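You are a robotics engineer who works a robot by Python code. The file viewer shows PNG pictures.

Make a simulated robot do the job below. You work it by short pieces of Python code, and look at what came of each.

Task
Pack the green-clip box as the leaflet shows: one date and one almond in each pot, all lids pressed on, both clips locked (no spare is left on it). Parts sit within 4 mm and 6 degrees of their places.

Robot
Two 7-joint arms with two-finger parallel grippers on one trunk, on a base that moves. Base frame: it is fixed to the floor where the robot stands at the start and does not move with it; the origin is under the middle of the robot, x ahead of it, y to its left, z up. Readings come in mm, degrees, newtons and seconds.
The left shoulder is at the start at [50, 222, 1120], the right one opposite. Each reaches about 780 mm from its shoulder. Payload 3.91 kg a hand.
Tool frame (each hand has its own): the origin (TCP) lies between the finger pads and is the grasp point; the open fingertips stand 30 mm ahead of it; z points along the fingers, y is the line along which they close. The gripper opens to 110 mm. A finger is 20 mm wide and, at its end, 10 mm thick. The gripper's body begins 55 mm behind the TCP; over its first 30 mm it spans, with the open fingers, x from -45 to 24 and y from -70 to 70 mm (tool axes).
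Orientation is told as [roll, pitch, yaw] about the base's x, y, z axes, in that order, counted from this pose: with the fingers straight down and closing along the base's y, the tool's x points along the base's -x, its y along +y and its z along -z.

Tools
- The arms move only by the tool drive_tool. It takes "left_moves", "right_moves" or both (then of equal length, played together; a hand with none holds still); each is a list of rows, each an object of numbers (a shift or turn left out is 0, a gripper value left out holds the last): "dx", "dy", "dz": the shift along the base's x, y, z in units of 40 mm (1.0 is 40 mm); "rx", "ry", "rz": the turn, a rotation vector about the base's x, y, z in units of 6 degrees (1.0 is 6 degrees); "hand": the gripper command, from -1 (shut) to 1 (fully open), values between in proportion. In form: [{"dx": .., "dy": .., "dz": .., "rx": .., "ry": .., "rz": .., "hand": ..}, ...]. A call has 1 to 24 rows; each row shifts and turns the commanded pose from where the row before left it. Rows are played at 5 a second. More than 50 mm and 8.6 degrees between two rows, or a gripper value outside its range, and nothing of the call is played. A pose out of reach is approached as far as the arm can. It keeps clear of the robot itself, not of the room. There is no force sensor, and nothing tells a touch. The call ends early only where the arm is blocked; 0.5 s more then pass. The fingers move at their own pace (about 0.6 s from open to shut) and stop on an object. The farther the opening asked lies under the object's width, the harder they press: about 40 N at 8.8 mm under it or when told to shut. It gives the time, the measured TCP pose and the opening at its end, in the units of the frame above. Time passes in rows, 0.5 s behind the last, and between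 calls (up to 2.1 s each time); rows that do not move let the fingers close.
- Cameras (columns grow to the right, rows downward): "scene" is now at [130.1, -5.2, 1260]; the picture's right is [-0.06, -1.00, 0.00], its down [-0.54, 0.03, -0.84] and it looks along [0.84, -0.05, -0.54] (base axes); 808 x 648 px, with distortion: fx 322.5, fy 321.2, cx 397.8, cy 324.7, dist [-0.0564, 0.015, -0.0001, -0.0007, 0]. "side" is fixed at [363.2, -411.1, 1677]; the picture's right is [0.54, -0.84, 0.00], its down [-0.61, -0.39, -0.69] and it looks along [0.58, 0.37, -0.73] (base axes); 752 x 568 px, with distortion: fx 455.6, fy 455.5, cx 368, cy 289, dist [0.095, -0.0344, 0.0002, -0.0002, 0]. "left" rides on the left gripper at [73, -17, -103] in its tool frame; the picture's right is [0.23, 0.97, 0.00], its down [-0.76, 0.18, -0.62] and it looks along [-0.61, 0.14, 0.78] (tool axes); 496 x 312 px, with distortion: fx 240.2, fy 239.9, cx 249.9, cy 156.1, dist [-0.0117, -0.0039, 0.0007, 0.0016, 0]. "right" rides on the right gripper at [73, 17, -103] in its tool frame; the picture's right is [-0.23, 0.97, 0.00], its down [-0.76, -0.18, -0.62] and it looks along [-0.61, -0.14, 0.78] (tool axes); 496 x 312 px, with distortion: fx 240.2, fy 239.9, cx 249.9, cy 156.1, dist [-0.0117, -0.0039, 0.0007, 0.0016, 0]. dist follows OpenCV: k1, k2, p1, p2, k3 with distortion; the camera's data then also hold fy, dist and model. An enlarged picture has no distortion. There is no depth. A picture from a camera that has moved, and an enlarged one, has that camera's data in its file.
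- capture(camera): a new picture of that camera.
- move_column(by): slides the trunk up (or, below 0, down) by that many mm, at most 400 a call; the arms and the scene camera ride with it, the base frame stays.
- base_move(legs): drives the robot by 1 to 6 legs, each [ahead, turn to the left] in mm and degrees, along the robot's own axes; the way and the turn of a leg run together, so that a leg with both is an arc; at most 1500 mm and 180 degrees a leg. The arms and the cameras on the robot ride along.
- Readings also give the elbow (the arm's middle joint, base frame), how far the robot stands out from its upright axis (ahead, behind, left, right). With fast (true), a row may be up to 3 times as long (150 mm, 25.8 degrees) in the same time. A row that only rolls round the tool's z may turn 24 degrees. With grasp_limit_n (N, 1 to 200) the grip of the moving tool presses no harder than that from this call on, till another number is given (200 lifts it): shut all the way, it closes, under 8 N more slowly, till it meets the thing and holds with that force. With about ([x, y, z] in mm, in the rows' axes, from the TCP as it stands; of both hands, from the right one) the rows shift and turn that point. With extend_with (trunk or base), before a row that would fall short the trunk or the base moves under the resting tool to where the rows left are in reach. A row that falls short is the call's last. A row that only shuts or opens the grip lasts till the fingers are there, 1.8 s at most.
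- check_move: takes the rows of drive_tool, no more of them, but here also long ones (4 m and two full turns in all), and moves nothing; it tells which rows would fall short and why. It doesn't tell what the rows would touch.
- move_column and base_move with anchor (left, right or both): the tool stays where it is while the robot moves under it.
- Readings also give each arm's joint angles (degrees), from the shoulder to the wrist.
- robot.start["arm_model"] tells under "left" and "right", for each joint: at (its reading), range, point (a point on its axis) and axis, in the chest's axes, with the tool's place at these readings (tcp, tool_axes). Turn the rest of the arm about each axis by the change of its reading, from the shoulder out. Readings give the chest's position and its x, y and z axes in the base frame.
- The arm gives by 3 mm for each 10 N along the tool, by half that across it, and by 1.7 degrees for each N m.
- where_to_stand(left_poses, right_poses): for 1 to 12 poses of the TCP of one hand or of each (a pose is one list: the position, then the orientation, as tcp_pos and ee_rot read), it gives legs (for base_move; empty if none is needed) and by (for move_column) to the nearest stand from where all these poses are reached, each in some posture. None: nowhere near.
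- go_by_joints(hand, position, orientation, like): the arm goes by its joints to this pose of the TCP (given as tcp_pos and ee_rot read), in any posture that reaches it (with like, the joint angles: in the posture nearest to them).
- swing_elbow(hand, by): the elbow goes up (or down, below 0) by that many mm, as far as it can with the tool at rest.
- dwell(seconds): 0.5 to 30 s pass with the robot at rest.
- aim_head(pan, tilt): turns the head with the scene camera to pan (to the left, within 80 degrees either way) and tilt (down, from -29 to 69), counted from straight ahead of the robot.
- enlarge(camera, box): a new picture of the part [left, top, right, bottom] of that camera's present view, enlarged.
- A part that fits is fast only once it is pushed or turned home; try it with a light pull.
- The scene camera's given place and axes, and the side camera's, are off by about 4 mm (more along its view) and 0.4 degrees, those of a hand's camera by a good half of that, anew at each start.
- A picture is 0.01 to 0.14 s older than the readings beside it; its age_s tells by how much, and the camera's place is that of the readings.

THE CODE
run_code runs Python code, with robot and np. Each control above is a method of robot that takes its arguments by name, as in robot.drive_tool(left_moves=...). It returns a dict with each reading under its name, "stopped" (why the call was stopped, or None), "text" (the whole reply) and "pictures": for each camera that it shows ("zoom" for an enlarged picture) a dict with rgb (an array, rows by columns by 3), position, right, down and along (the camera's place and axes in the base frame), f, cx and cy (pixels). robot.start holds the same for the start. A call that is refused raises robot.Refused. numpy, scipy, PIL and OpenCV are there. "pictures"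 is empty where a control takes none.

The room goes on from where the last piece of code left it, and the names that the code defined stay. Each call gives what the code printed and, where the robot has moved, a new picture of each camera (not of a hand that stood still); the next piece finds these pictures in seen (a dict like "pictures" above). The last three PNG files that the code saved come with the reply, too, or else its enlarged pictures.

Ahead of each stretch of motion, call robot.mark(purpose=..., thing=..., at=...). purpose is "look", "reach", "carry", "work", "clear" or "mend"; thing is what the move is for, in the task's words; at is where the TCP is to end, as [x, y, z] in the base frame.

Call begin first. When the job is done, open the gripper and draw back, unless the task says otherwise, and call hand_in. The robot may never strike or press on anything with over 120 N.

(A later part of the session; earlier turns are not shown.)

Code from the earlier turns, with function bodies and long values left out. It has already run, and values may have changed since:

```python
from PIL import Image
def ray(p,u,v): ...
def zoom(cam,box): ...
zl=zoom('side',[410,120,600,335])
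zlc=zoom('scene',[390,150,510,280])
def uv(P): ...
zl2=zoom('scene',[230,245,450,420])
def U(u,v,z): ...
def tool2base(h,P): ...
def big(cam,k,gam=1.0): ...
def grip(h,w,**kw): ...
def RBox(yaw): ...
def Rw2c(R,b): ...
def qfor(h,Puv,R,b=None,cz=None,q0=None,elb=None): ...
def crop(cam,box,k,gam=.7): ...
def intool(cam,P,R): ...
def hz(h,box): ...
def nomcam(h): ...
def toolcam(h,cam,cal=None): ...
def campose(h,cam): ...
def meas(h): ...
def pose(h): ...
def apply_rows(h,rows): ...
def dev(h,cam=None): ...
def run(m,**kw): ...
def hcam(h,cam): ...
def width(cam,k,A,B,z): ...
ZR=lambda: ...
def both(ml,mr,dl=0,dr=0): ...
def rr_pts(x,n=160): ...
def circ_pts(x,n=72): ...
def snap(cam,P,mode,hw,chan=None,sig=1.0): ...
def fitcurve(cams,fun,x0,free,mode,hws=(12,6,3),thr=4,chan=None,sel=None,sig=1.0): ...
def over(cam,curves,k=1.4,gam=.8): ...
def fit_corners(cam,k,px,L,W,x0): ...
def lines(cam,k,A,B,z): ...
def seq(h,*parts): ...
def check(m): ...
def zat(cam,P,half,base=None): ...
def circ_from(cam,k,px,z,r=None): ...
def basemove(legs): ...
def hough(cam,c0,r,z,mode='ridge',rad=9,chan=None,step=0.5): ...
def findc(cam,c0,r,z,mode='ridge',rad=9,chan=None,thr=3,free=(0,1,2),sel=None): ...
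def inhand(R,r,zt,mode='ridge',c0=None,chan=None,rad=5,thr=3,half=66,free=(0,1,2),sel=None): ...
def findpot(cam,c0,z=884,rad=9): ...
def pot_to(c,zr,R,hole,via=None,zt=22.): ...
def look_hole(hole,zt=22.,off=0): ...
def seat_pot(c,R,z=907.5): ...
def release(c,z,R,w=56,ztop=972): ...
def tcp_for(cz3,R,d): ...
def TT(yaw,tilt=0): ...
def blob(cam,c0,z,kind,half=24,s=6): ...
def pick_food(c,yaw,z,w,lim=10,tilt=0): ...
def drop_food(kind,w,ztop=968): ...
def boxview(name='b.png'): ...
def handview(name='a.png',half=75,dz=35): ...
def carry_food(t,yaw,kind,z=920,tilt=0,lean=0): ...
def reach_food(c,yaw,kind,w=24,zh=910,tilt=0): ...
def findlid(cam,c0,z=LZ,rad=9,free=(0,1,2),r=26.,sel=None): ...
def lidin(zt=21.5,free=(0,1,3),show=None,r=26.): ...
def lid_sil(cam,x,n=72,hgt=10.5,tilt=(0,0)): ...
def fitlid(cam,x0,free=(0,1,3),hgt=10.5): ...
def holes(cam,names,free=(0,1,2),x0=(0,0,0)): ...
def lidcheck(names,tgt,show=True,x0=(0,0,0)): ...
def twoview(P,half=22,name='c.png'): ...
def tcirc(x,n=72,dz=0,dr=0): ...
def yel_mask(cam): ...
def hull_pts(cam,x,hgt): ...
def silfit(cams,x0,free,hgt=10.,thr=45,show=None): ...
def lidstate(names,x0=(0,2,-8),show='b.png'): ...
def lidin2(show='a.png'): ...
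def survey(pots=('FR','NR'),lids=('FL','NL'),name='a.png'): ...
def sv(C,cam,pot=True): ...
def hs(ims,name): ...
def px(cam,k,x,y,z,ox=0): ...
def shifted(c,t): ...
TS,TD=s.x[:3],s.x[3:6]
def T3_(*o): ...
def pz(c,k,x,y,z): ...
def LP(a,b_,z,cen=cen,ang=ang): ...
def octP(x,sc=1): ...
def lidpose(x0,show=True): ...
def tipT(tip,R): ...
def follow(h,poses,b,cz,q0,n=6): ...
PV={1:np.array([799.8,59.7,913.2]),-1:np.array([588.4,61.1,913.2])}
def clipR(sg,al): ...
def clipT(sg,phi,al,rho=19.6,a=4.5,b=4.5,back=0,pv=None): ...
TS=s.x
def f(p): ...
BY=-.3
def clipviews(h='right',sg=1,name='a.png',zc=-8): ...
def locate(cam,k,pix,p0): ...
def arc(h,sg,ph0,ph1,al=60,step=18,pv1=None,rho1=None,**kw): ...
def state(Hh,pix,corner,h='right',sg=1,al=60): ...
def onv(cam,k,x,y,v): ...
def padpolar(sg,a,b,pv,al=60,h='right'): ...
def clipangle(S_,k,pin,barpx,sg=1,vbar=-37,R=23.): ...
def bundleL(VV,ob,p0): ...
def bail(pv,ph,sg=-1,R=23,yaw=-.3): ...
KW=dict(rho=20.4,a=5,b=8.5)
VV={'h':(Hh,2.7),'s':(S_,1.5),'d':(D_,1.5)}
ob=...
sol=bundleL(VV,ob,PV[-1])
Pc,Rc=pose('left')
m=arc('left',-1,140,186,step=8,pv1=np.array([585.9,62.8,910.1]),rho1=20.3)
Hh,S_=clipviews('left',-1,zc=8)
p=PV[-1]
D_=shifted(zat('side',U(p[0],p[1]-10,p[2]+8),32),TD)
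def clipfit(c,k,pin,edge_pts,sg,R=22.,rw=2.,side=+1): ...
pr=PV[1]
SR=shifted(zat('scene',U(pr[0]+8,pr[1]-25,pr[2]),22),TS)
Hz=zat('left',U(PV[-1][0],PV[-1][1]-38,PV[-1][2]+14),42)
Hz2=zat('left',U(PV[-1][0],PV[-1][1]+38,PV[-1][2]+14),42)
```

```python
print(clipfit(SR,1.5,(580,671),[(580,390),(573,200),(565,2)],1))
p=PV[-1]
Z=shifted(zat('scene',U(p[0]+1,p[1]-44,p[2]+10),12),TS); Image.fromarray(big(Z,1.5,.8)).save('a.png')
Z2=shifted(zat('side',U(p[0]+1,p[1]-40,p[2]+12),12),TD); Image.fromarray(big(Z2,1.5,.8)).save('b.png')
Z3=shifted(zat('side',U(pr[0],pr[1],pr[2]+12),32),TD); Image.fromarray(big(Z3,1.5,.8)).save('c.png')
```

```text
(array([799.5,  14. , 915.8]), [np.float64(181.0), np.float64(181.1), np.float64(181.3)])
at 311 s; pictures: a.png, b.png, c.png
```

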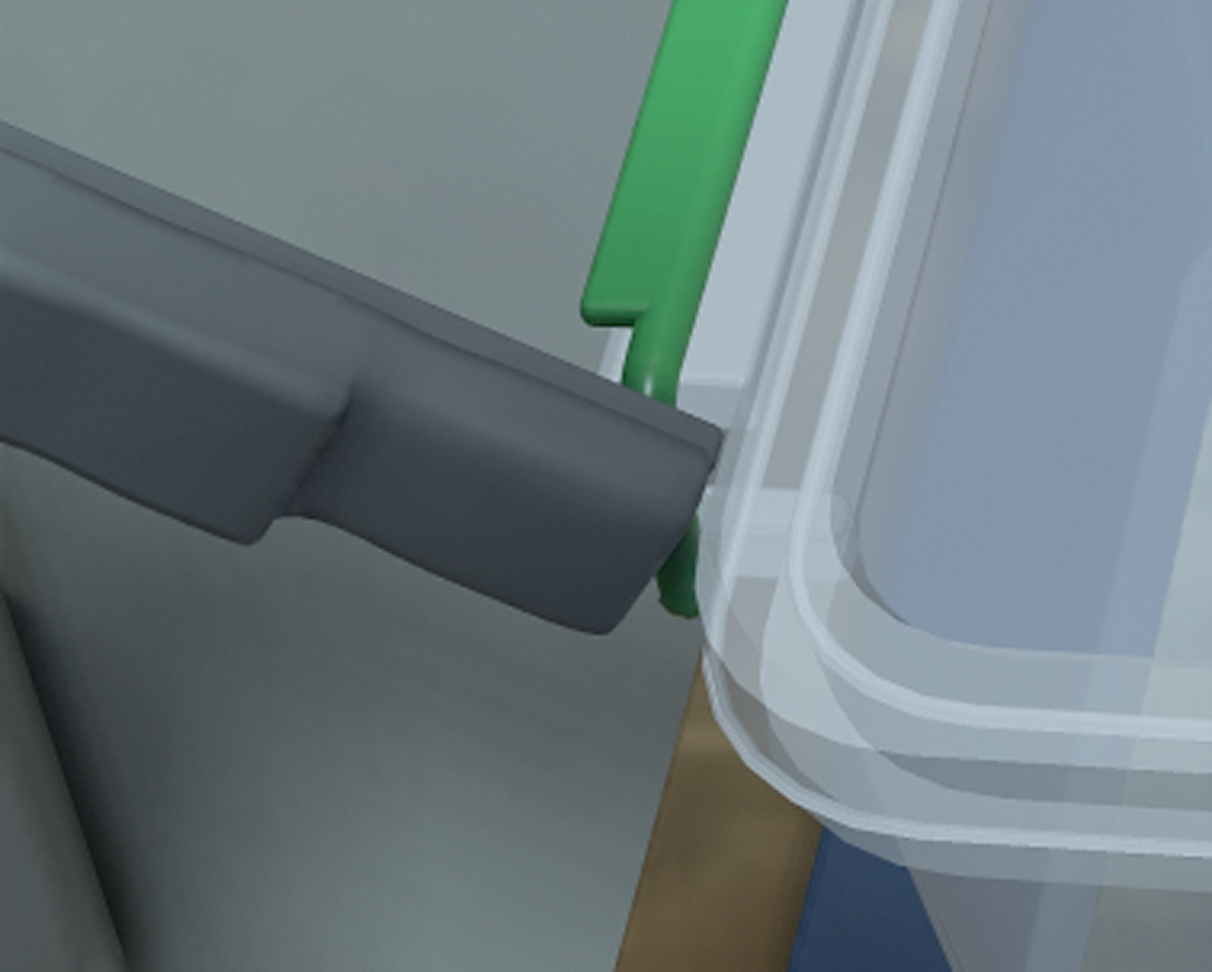

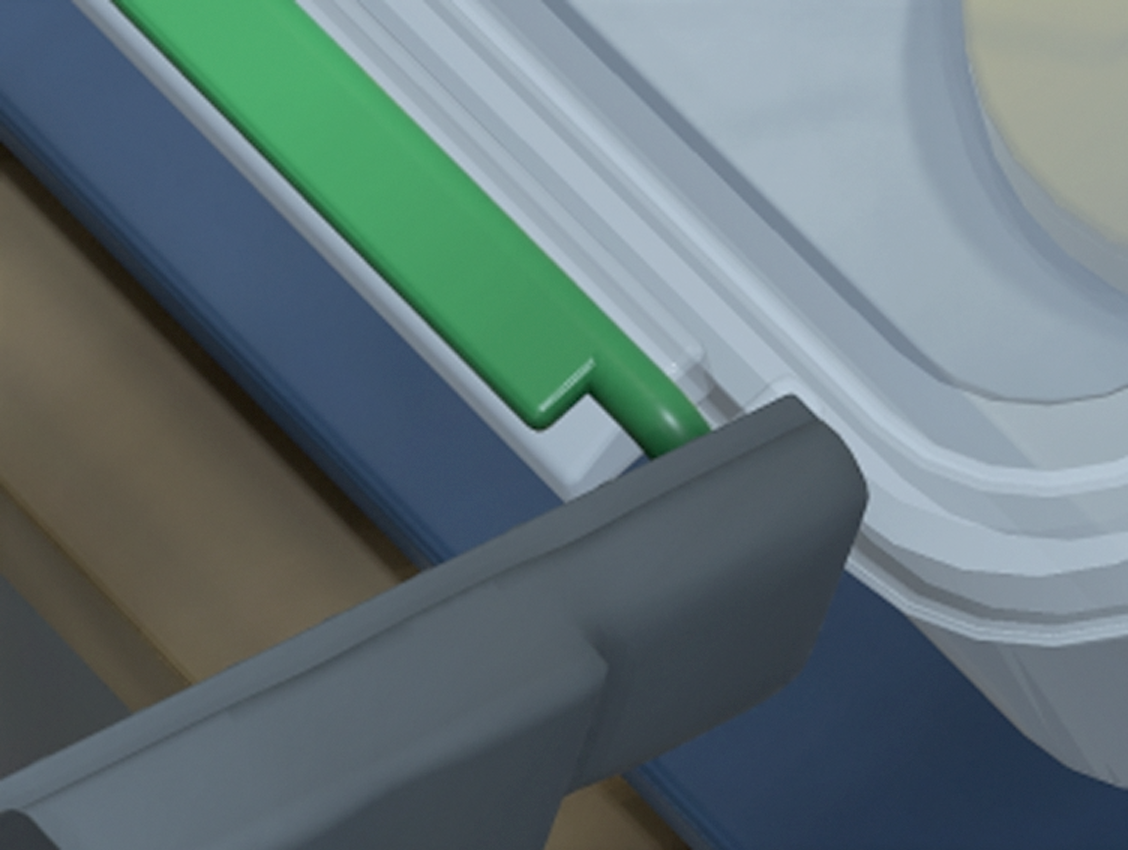

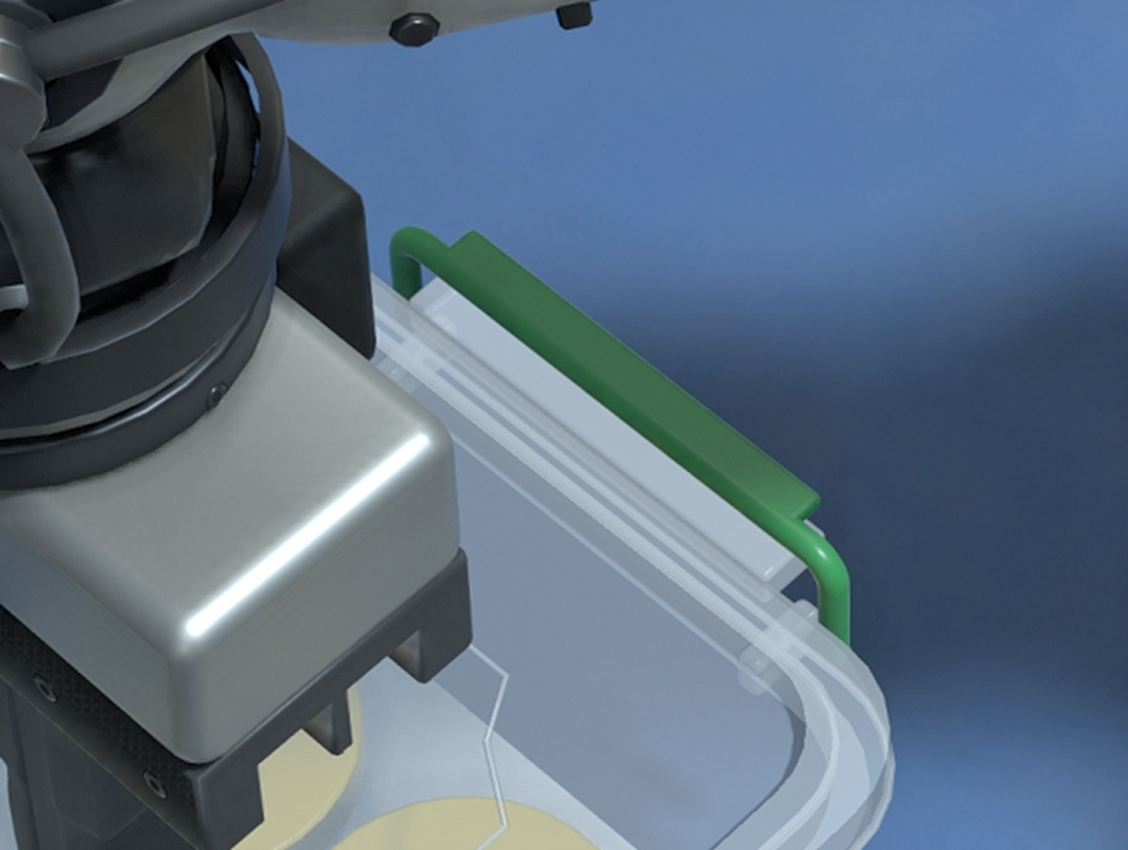

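```python
P,R=pose('left'); q=uv(P)
m=seq('left',[(U(q[0]+1.6,q[1],q[2]),R,None)])
print(m)
run(m)
Zb=shifted(zat('scene',U(p[0]+1,p[1]-44,p[2]+10),12),TS); Image.fromarray(big(Zb,1.5,.8)).save('a.png')
Z2b=shifted(zat('side',U(p[0]+1,p[1]-40,p[2]+12),12),TD); Image.fromarray(big(Z2b,1.5,.8)).save('b.png')
def gmask(c):
    a=c['rgb'].astype(float); return np.clip((a[...,1]-np.maximum(a[...,0],a[...,2]))/30,0,1)
for A,B in((Z,Zb),(Z2,Z2b)):
    ga,gb=gmask(A),gmask(B)
    for y in (20,80,140): 
        xs=np.arange(ga.shape[1]); print(y,(ga[y]@xs/ga[y].sum()).round(2),(gb[y]@xs/gb[y].sum()).round(2),'px/mm',round(A['f']/np.linalg.norm(U(*p)-A['position']),1))
```

```text
{'left_moves': [{'dx': 0.0393301963025607, 'dy': -0.007289421019686238, 'dz': 0.0, 'rx': 0.0, 'ry': 0.0, 'rz': 0.0}]}
t 311.2 chest 1239.6 base [642.8, -598.9, 80.1]
  left cmd [567.2  62.9 941.5] dev [-3.2 -0.5  0.7] [-0.   0.9 -0.2] w 94.8 q [48.3, 31.4, -42.9, 53.4, 109.4, -80.5, -90.2] elb [ 375.3 -224.6 1076. ]
20 480.2 487.42 px/mm 7.5
80 462.2 469.48 px/mm 7.5
140 444.55 451.58 px/mm 7.5
20 230.24 243.16 px/mm 8.4
80 272.19 284.05 px/mm 8.4
140 301.12 310.79 px/mm 8.4
at 311 s; pictures: scene, side, a.png, b.png
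```

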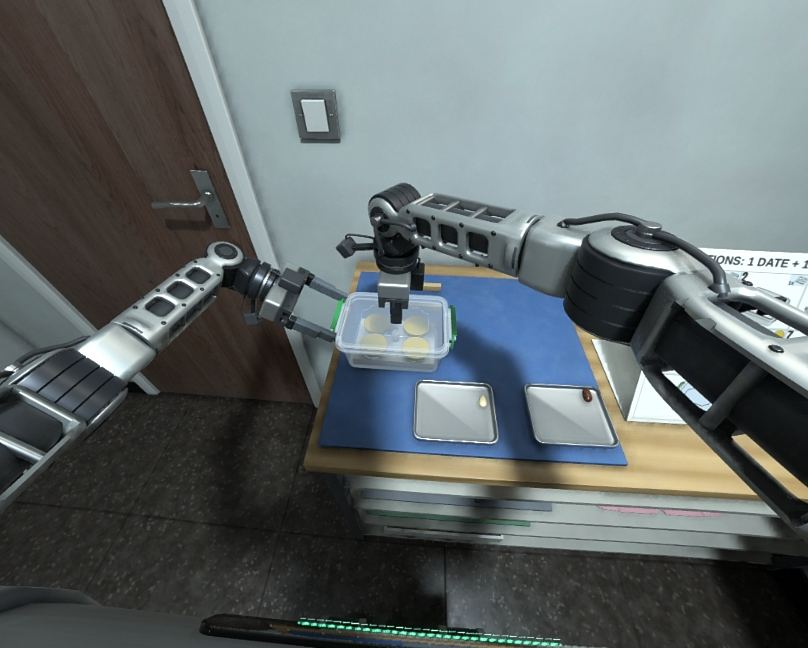

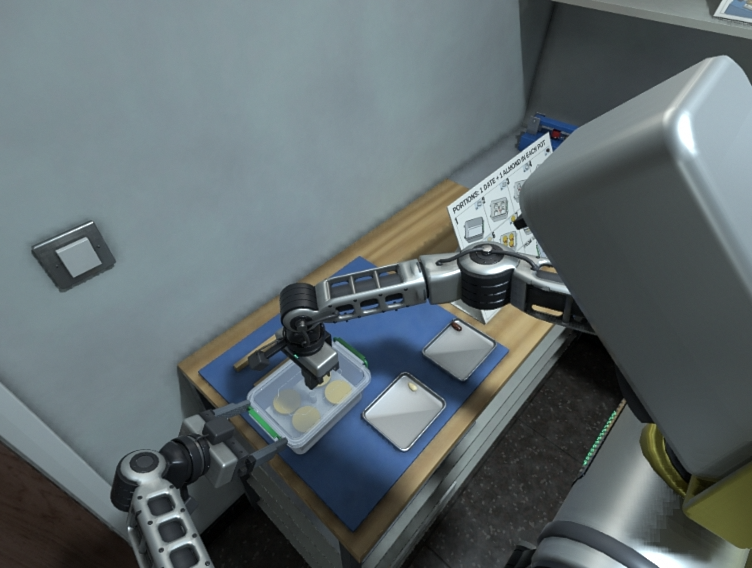

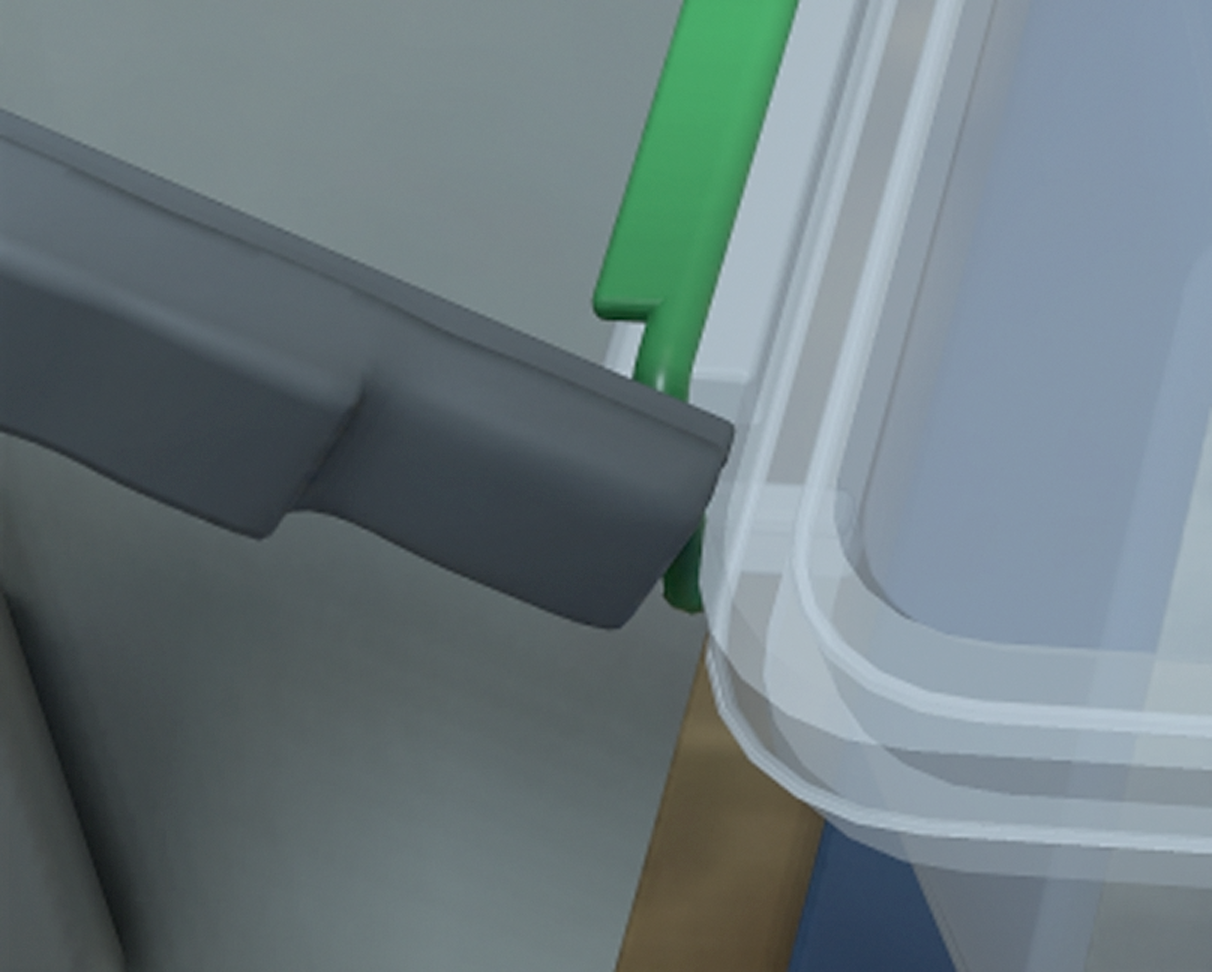

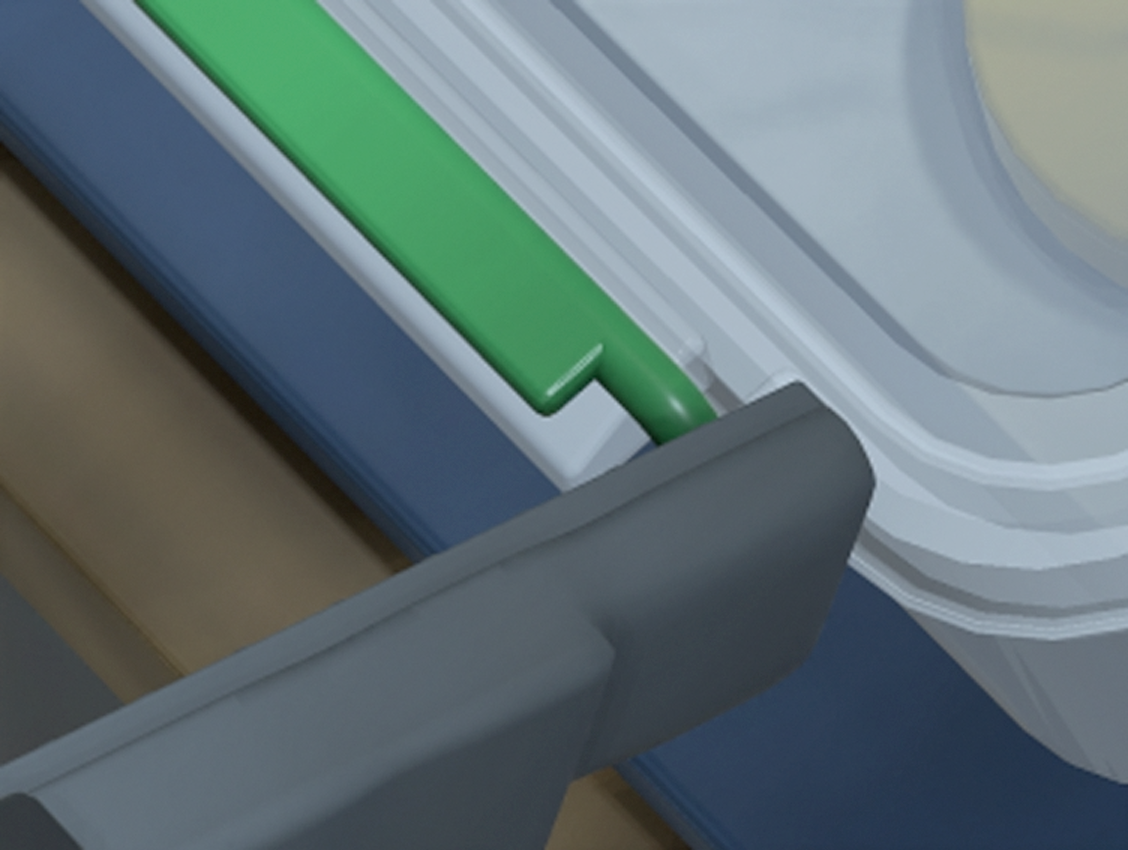

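```python
import os,glob
print([(f,os.path.getsize(f)) for f in glob.glob('*')])
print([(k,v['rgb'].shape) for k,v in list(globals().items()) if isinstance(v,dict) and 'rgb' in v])
print(clipfit(Zb,1.5,(686,595),[(706,320),(750,165),(796,2)],-1), clipfit(Z,1.5,(682,599),[(694,325),(739,165),(785,2)],-1))
r=robot.capture(camera='scene'); print(list(r.keys()))
```

```text
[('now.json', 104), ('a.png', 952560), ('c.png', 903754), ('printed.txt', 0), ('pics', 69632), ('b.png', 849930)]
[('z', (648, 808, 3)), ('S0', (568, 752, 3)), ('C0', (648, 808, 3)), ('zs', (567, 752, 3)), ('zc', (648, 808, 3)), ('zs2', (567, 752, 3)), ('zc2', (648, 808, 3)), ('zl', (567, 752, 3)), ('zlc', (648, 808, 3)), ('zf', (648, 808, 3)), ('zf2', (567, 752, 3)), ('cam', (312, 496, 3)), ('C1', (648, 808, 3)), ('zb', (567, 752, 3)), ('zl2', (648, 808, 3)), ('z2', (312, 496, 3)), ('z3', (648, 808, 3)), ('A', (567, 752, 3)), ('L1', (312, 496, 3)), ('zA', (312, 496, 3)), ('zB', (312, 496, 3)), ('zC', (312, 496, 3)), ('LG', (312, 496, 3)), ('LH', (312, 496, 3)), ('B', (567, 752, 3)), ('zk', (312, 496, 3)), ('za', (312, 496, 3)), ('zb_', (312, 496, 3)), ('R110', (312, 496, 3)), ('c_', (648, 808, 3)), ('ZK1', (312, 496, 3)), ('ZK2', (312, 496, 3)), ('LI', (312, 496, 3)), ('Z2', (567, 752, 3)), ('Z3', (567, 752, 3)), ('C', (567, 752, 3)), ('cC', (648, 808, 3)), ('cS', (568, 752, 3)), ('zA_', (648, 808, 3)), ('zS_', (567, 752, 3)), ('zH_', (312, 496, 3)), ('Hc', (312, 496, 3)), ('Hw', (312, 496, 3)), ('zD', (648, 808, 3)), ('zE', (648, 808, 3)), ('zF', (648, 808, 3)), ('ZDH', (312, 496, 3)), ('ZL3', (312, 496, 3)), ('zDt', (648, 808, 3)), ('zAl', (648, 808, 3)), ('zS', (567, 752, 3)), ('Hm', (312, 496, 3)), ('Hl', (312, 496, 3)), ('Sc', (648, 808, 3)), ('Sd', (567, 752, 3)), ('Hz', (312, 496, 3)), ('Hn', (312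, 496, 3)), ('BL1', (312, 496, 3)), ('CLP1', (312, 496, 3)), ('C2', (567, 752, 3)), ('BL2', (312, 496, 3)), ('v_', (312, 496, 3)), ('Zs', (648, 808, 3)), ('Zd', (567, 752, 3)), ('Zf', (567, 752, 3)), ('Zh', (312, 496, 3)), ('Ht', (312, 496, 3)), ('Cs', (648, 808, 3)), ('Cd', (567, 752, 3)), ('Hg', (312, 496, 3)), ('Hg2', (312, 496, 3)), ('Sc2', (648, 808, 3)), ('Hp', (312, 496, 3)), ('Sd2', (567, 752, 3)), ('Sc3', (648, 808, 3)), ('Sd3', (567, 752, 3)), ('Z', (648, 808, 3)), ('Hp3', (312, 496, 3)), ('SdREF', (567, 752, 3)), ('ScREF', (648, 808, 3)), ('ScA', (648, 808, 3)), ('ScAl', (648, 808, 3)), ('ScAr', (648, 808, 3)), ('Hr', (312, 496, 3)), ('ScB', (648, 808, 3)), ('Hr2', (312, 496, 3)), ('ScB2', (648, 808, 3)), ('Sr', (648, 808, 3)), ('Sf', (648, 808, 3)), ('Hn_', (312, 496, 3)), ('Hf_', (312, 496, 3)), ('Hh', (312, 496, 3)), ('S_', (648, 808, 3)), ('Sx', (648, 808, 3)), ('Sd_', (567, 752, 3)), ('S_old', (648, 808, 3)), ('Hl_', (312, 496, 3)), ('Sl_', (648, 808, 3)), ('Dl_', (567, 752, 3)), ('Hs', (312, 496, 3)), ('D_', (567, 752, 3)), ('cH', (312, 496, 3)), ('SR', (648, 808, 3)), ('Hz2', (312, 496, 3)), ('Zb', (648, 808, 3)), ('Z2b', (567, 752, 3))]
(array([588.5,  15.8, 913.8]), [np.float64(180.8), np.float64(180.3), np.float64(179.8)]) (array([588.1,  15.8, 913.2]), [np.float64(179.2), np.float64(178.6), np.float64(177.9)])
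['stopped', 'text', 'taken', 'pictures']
at 311 s; pictures: none, as the robot has not moved
```

```python
Image.fromarray(big(zl,1.6,.8)).save('a.png'); Image.fromarray(big(zlc,1.6,.8)).save('b.png'); Image.fromarray(big(zl2,1.6,.8)).save('c.png')
```

```text
at 311 s; pictures: a.png, b.png, c.png
```

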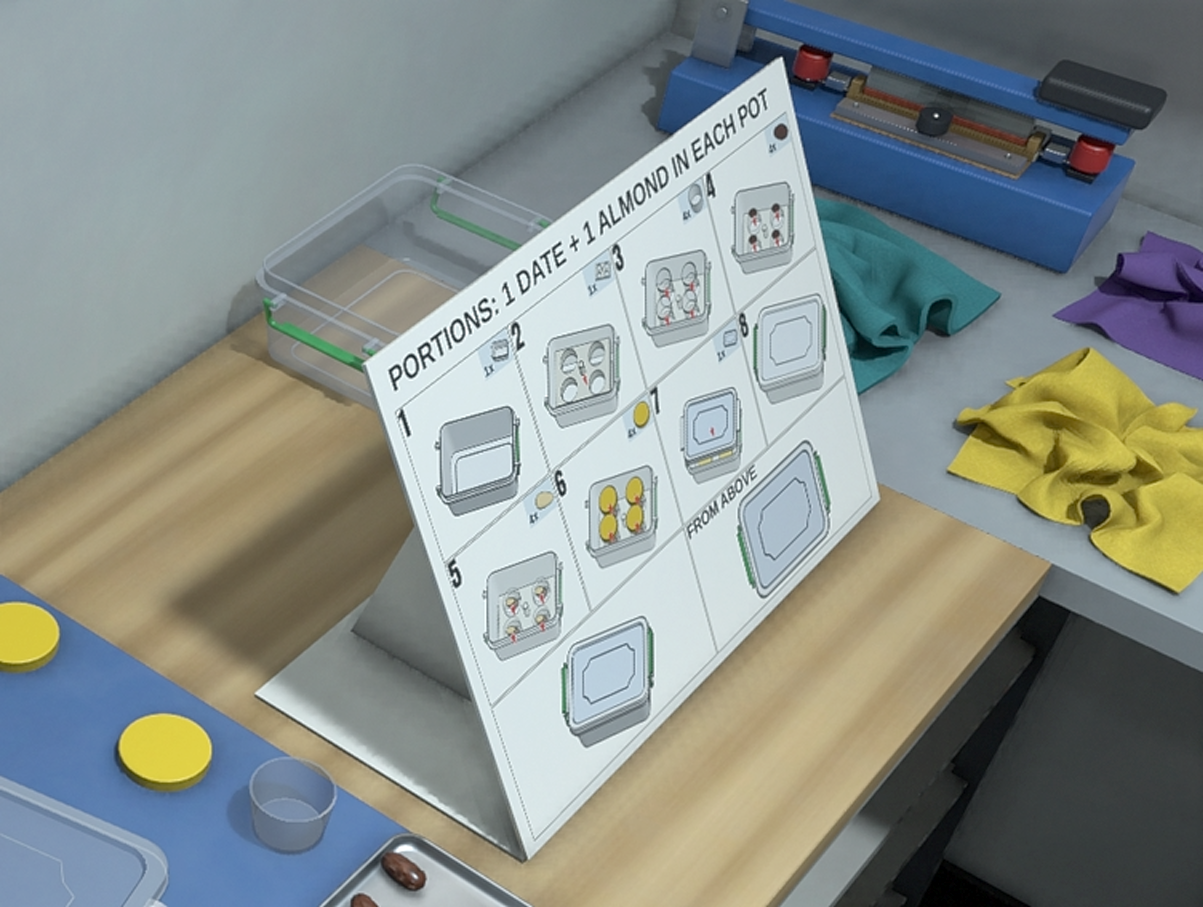

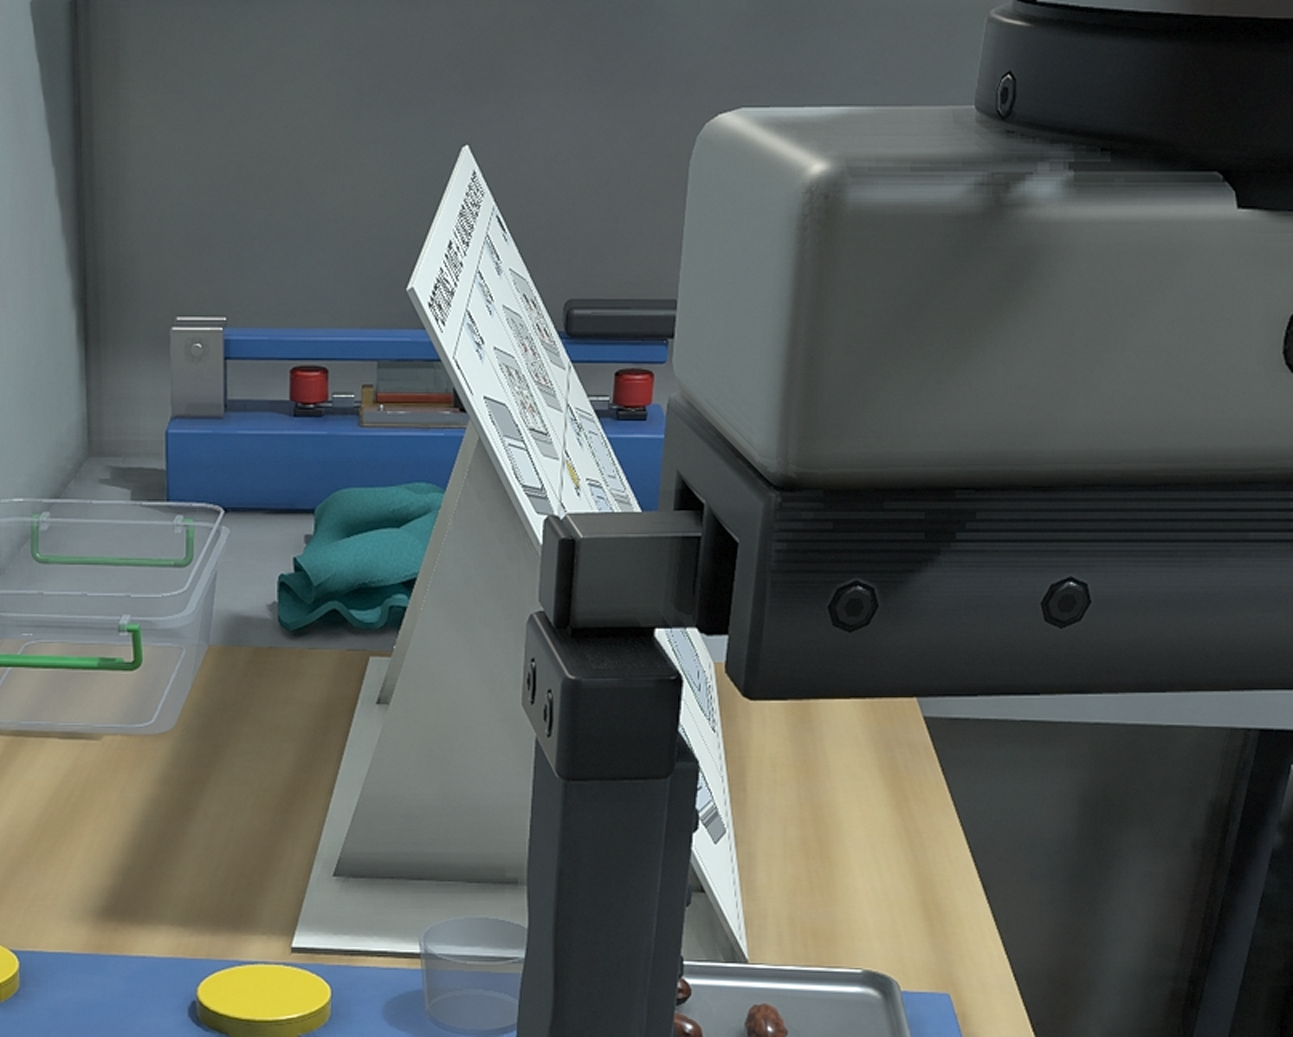

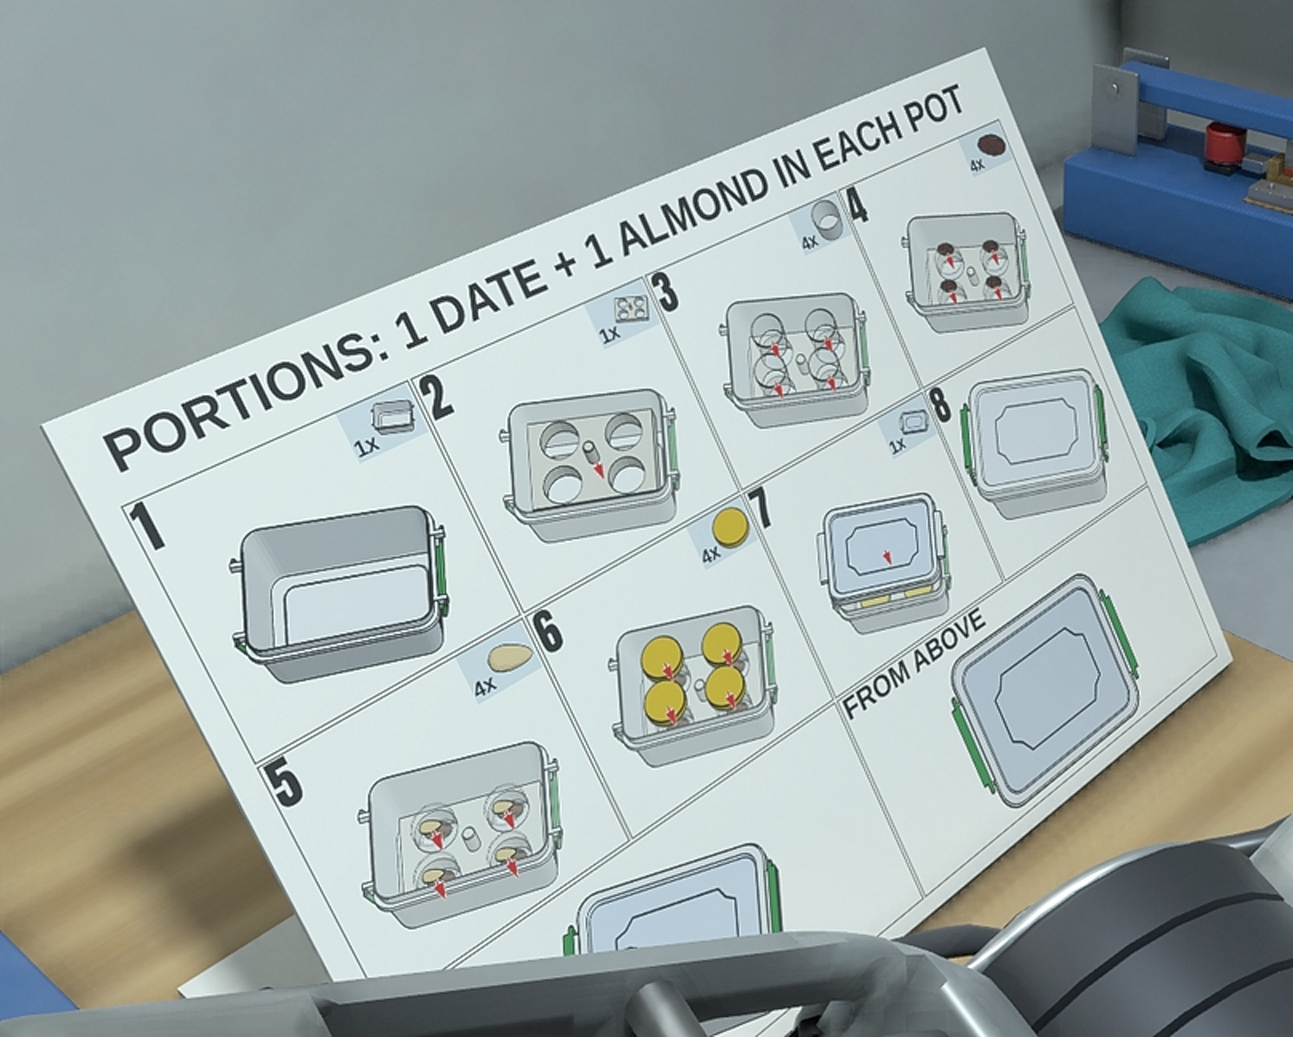

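```python
P,R=pose('left'); q=uv(P)
end=U(q[0]-75,q[1]-10,q[2]+60)
robot.mark(purpose='clear',thing='left clip',at=[float(x) for x in end])
m=seq('left',[(U(q[0]-3.6,q[1],q[2]),R,None)],('hand',109),[(U(q[0]-22,q[1],q[2]+12),R,110),(end,R,110)])
print(np.array([[r.get(k,np.nan) for k in('dx','dy','dz','rx','ry','rz','hand')] for r in m['left_moves']]).round(2)*40)
print(robot.check_move(**m)['text'][:300])
run(m)
Zc=shifted(zat('scene',U(p[0]+1,p[1]-44,p[2]+10),12),TS); Image.fromarray(big(Zc,1.5,.8)).save('a.png')
Z2c=shifted(zat('side',U(p[0]+1,p[1]-40,p[2]+12),12),TD); Image.fromarray(big(Z2c,1.5,.8)).save('b.png')
Hh=zat('left',U(p[0]+20,p[1],p[2]),95); Image.fromarray(big(Hh,2.7,.8)).save('c.png')
```

```text
[[ -3.6   0.8   0.    0.    0.    0.    nan]
 [  nan   nan   nan   nan   nan   nan  39.2]
 [-16.8   2.8  11.6   0.    0.    0.   40. ]
 [-26.8   0.4  23.2   0.    0.    0.   40. ]
 [-18.8  -0.   16.8   0.    0.    0.   40. ]
 [ -9.2  -0.    8.4   0.    0.    0.   40. ]]
every row is in reach
t 313.5 chest 1239.6 base [642.8, -598.9, 80.1]
  left cmd [ 492.2   52.9 1001.5] dev [0.5 1.4 1.5] [ 0.1 -0.1  0.1] w 109.5 q [50.8, 39.7, -38.1, 55.6, 113.0, -90.0, -88.5] elb [ 338.3 -233.3 1103.4]
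at 314 s; pictures: scene, left, side, a.png, b.png, c.png
```

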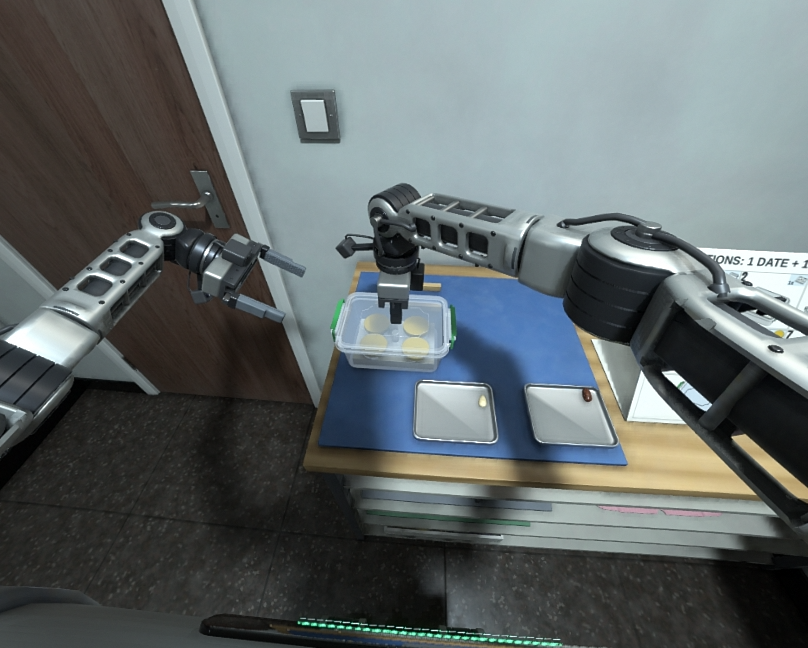

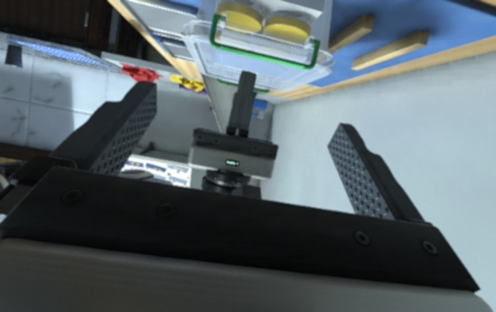

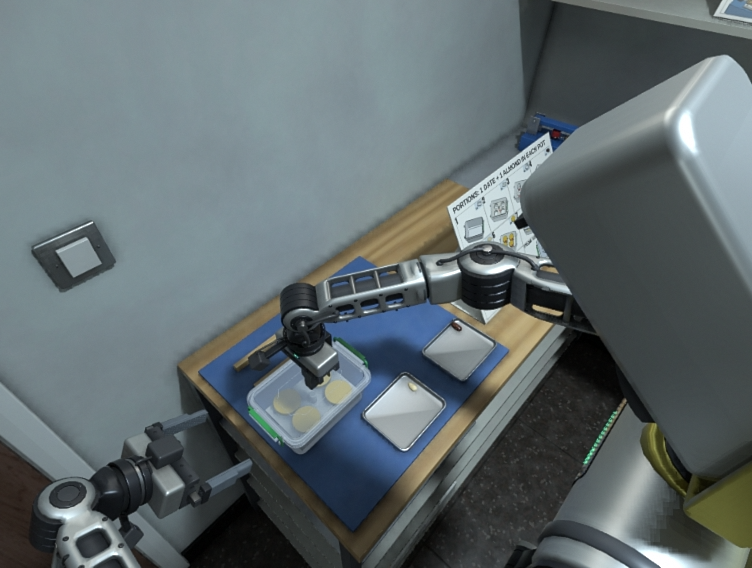

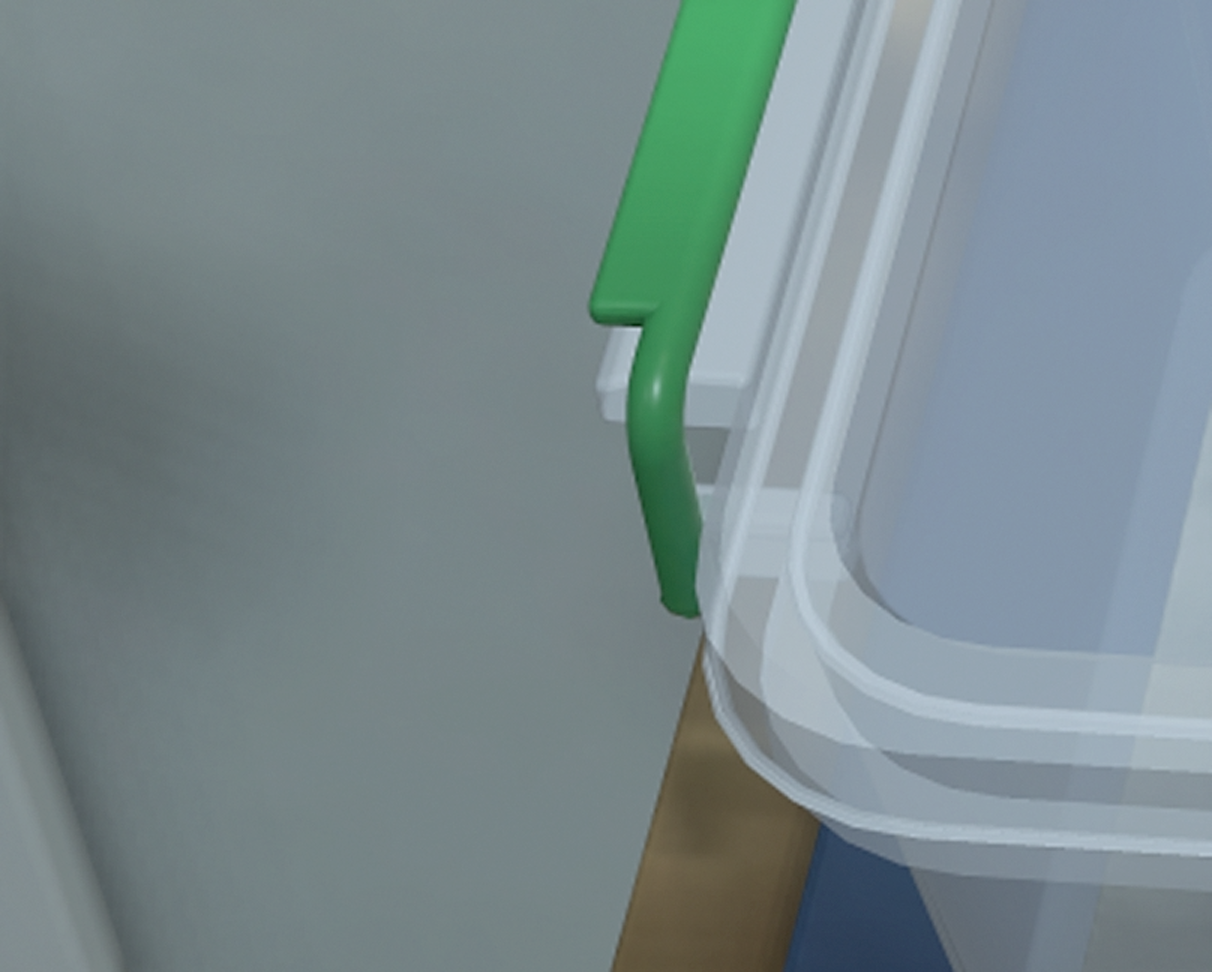

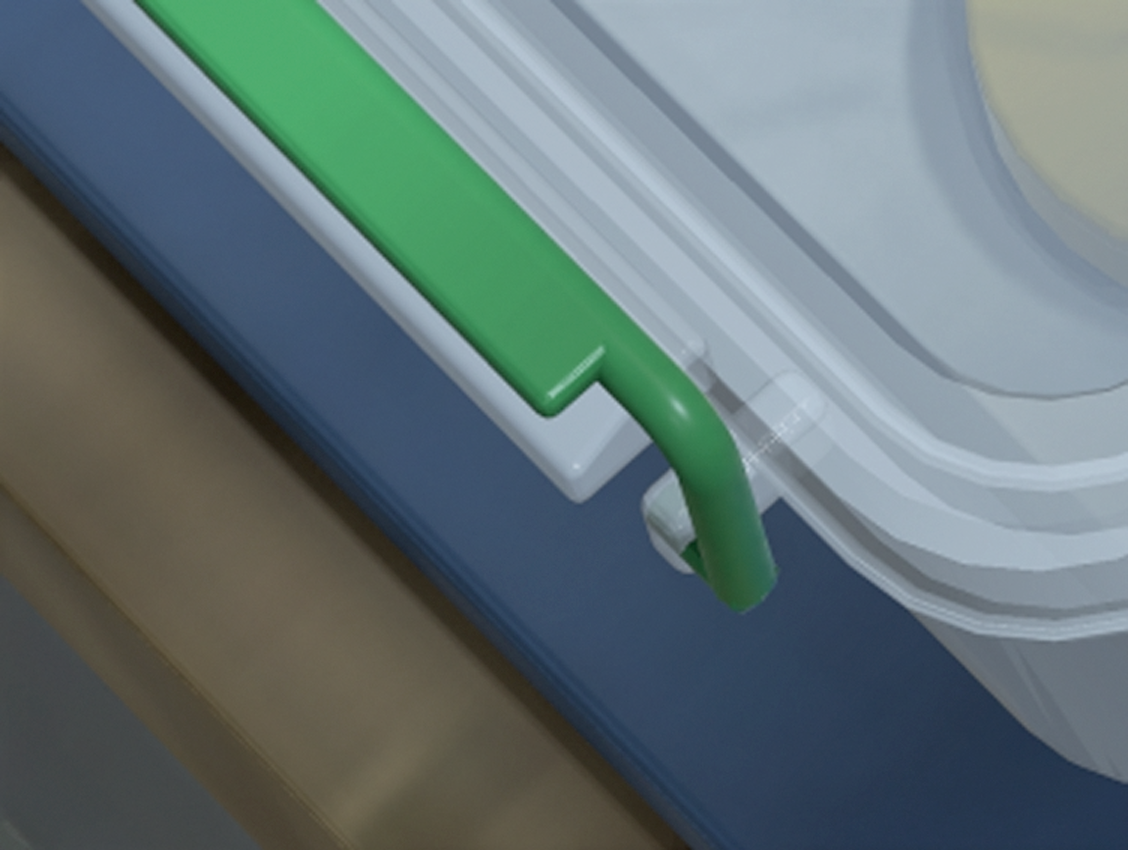

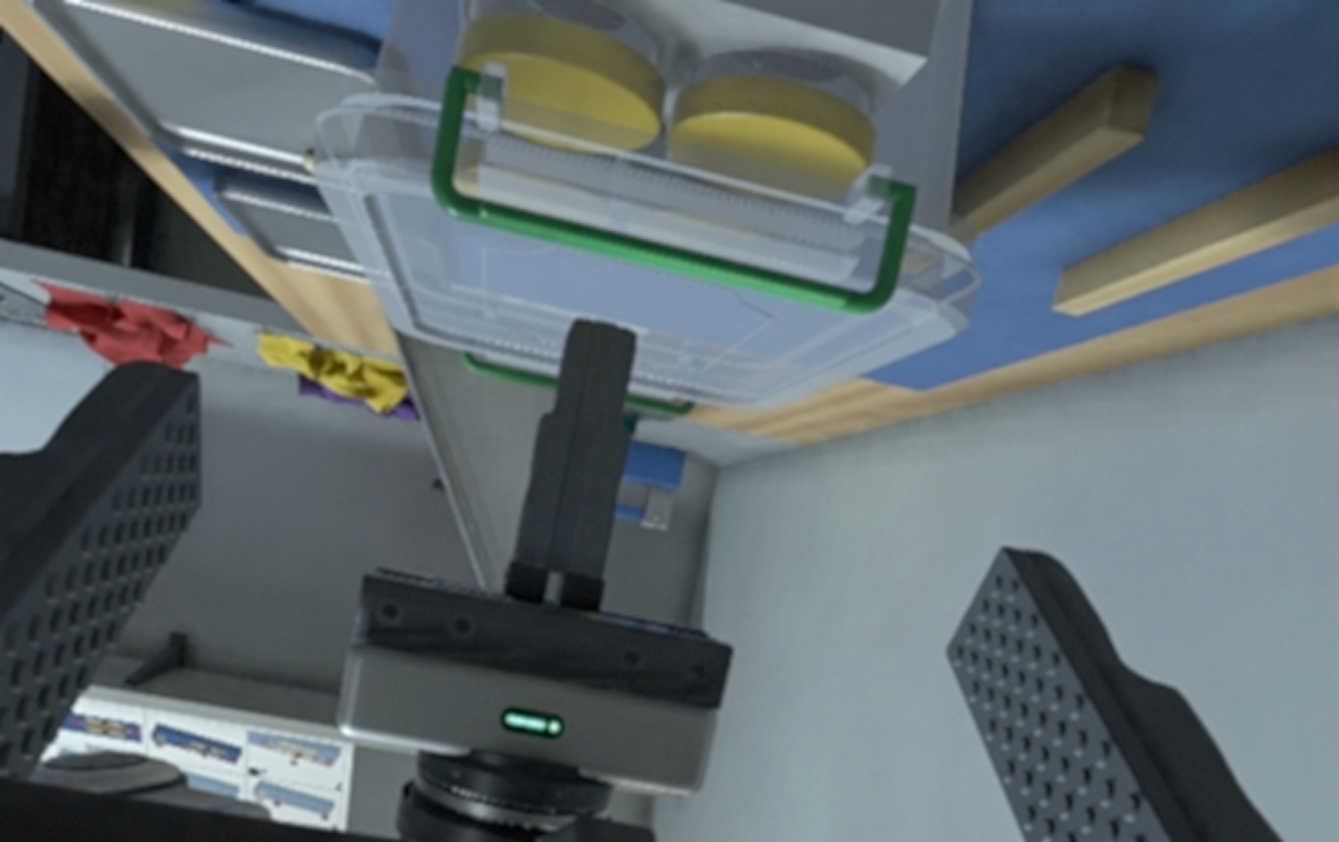

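```python
print(clipfit(Zc,1.5,(683,599),[(703,320),(746,165),(794,2)],-1))
P,R=pose('right'); q=uv(P)
end=U(q[0]+85,q[1]-30,q[2]+115)
robot.mark(purpose='clear',thing='lid of the green-clip box',at=[float(x) for x in end])
m=seq('right',[(U(q[0],q[1],q[2]+28),R,0),(U(q[0]+25,q[1]-10,q[2]+70),R,110),(end,R,110)])
print(np.array([[r.get(k,np.nan) for k in('dx','dy','dz','rx','ry','rz','hand')] for r in m['right_moves']]).round(2)*40)
t=robot.check_move(**m)['text']; print(t[:300])
if t.startswith('every row'):
    run(m,grasp_limit_n=200)
```

```text
(array([588.6,  15.8, 913.4]), [np.float64(180.6), np.float64(179.9), np.float64(179.7)])
[[  0.   -0.   17.6   0.    0.    0.  -40. ]
 [ 11.2  -7.2  30.8   0.    0.    0.   40. ]
 [ 21.6 -12.8  29.2   0.    0.    0.   40. ]
 [ 22.4 -12.4  18.8   0.    0.    0.   40. ]
 [ 15.2  -8.4  12.4   0.    0.    0.   40. ]
 [  7.6  -4.4   6.    0.    0.    0.   40. ]]
every row is in reach
t 315.7 chest 1239.8 base [642.8, -598.9, 80.1]
  right cmd [ 779.3   30.6 1066. ] dev [-0.6 -1.   2.8] [-0.2  0.2 -0.2] w 109.2 q [90.7, 15.6, -87.4, 76.5, -89.9, 92.7, -28.1] elb [1023.4 -125.1 1241.7]
at 316 s; pictures: scene, right, side
```

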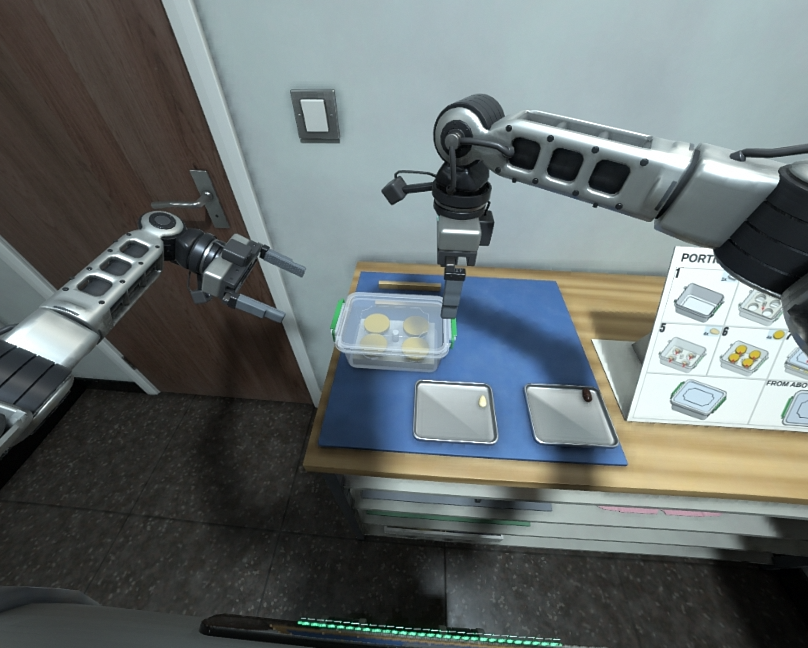

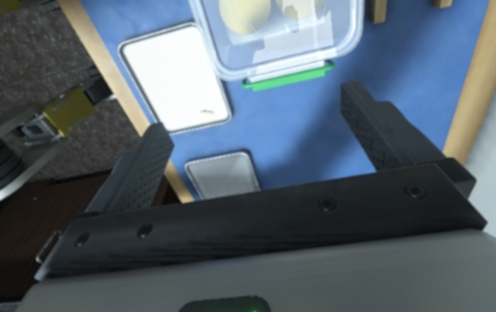

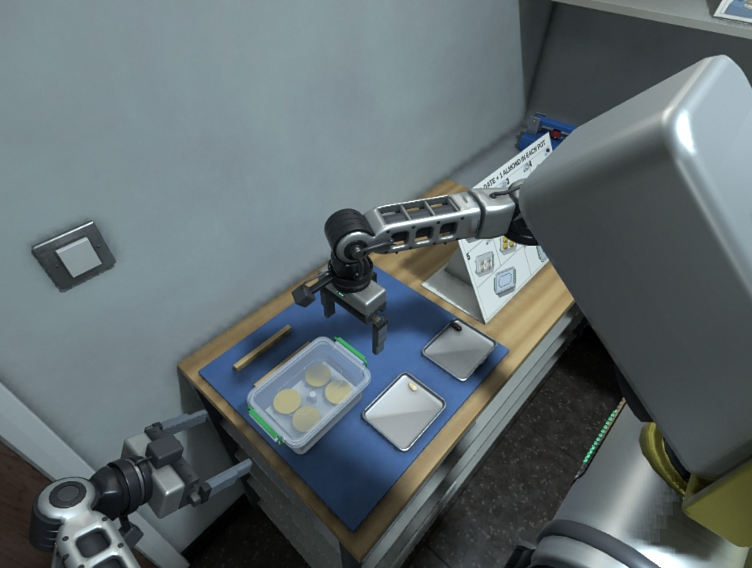

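```python
FS=shifted(zat('scene',U(694,61,900),75),TS); FD=shifted(zat('side',U(694,61,905),75),TD)
Image.fromarray(big(FS,1.7,.8)).save('a.png'); Image.fromarray(big(FD,1.8,.8)).save('b.png')
LF=zat('scene',U(1110,-20,890),60)
LF=zoom('scene',[660,370,740,430]) if False else robot.enlarge(camera='scene',box=[640,365,808,435])['pictures']['zoom']
Image.fromarray(big(LF,1.7,.8)).save('c.png')
```

```text
at 316 s; pictures: a.png, b.png, c.png
```

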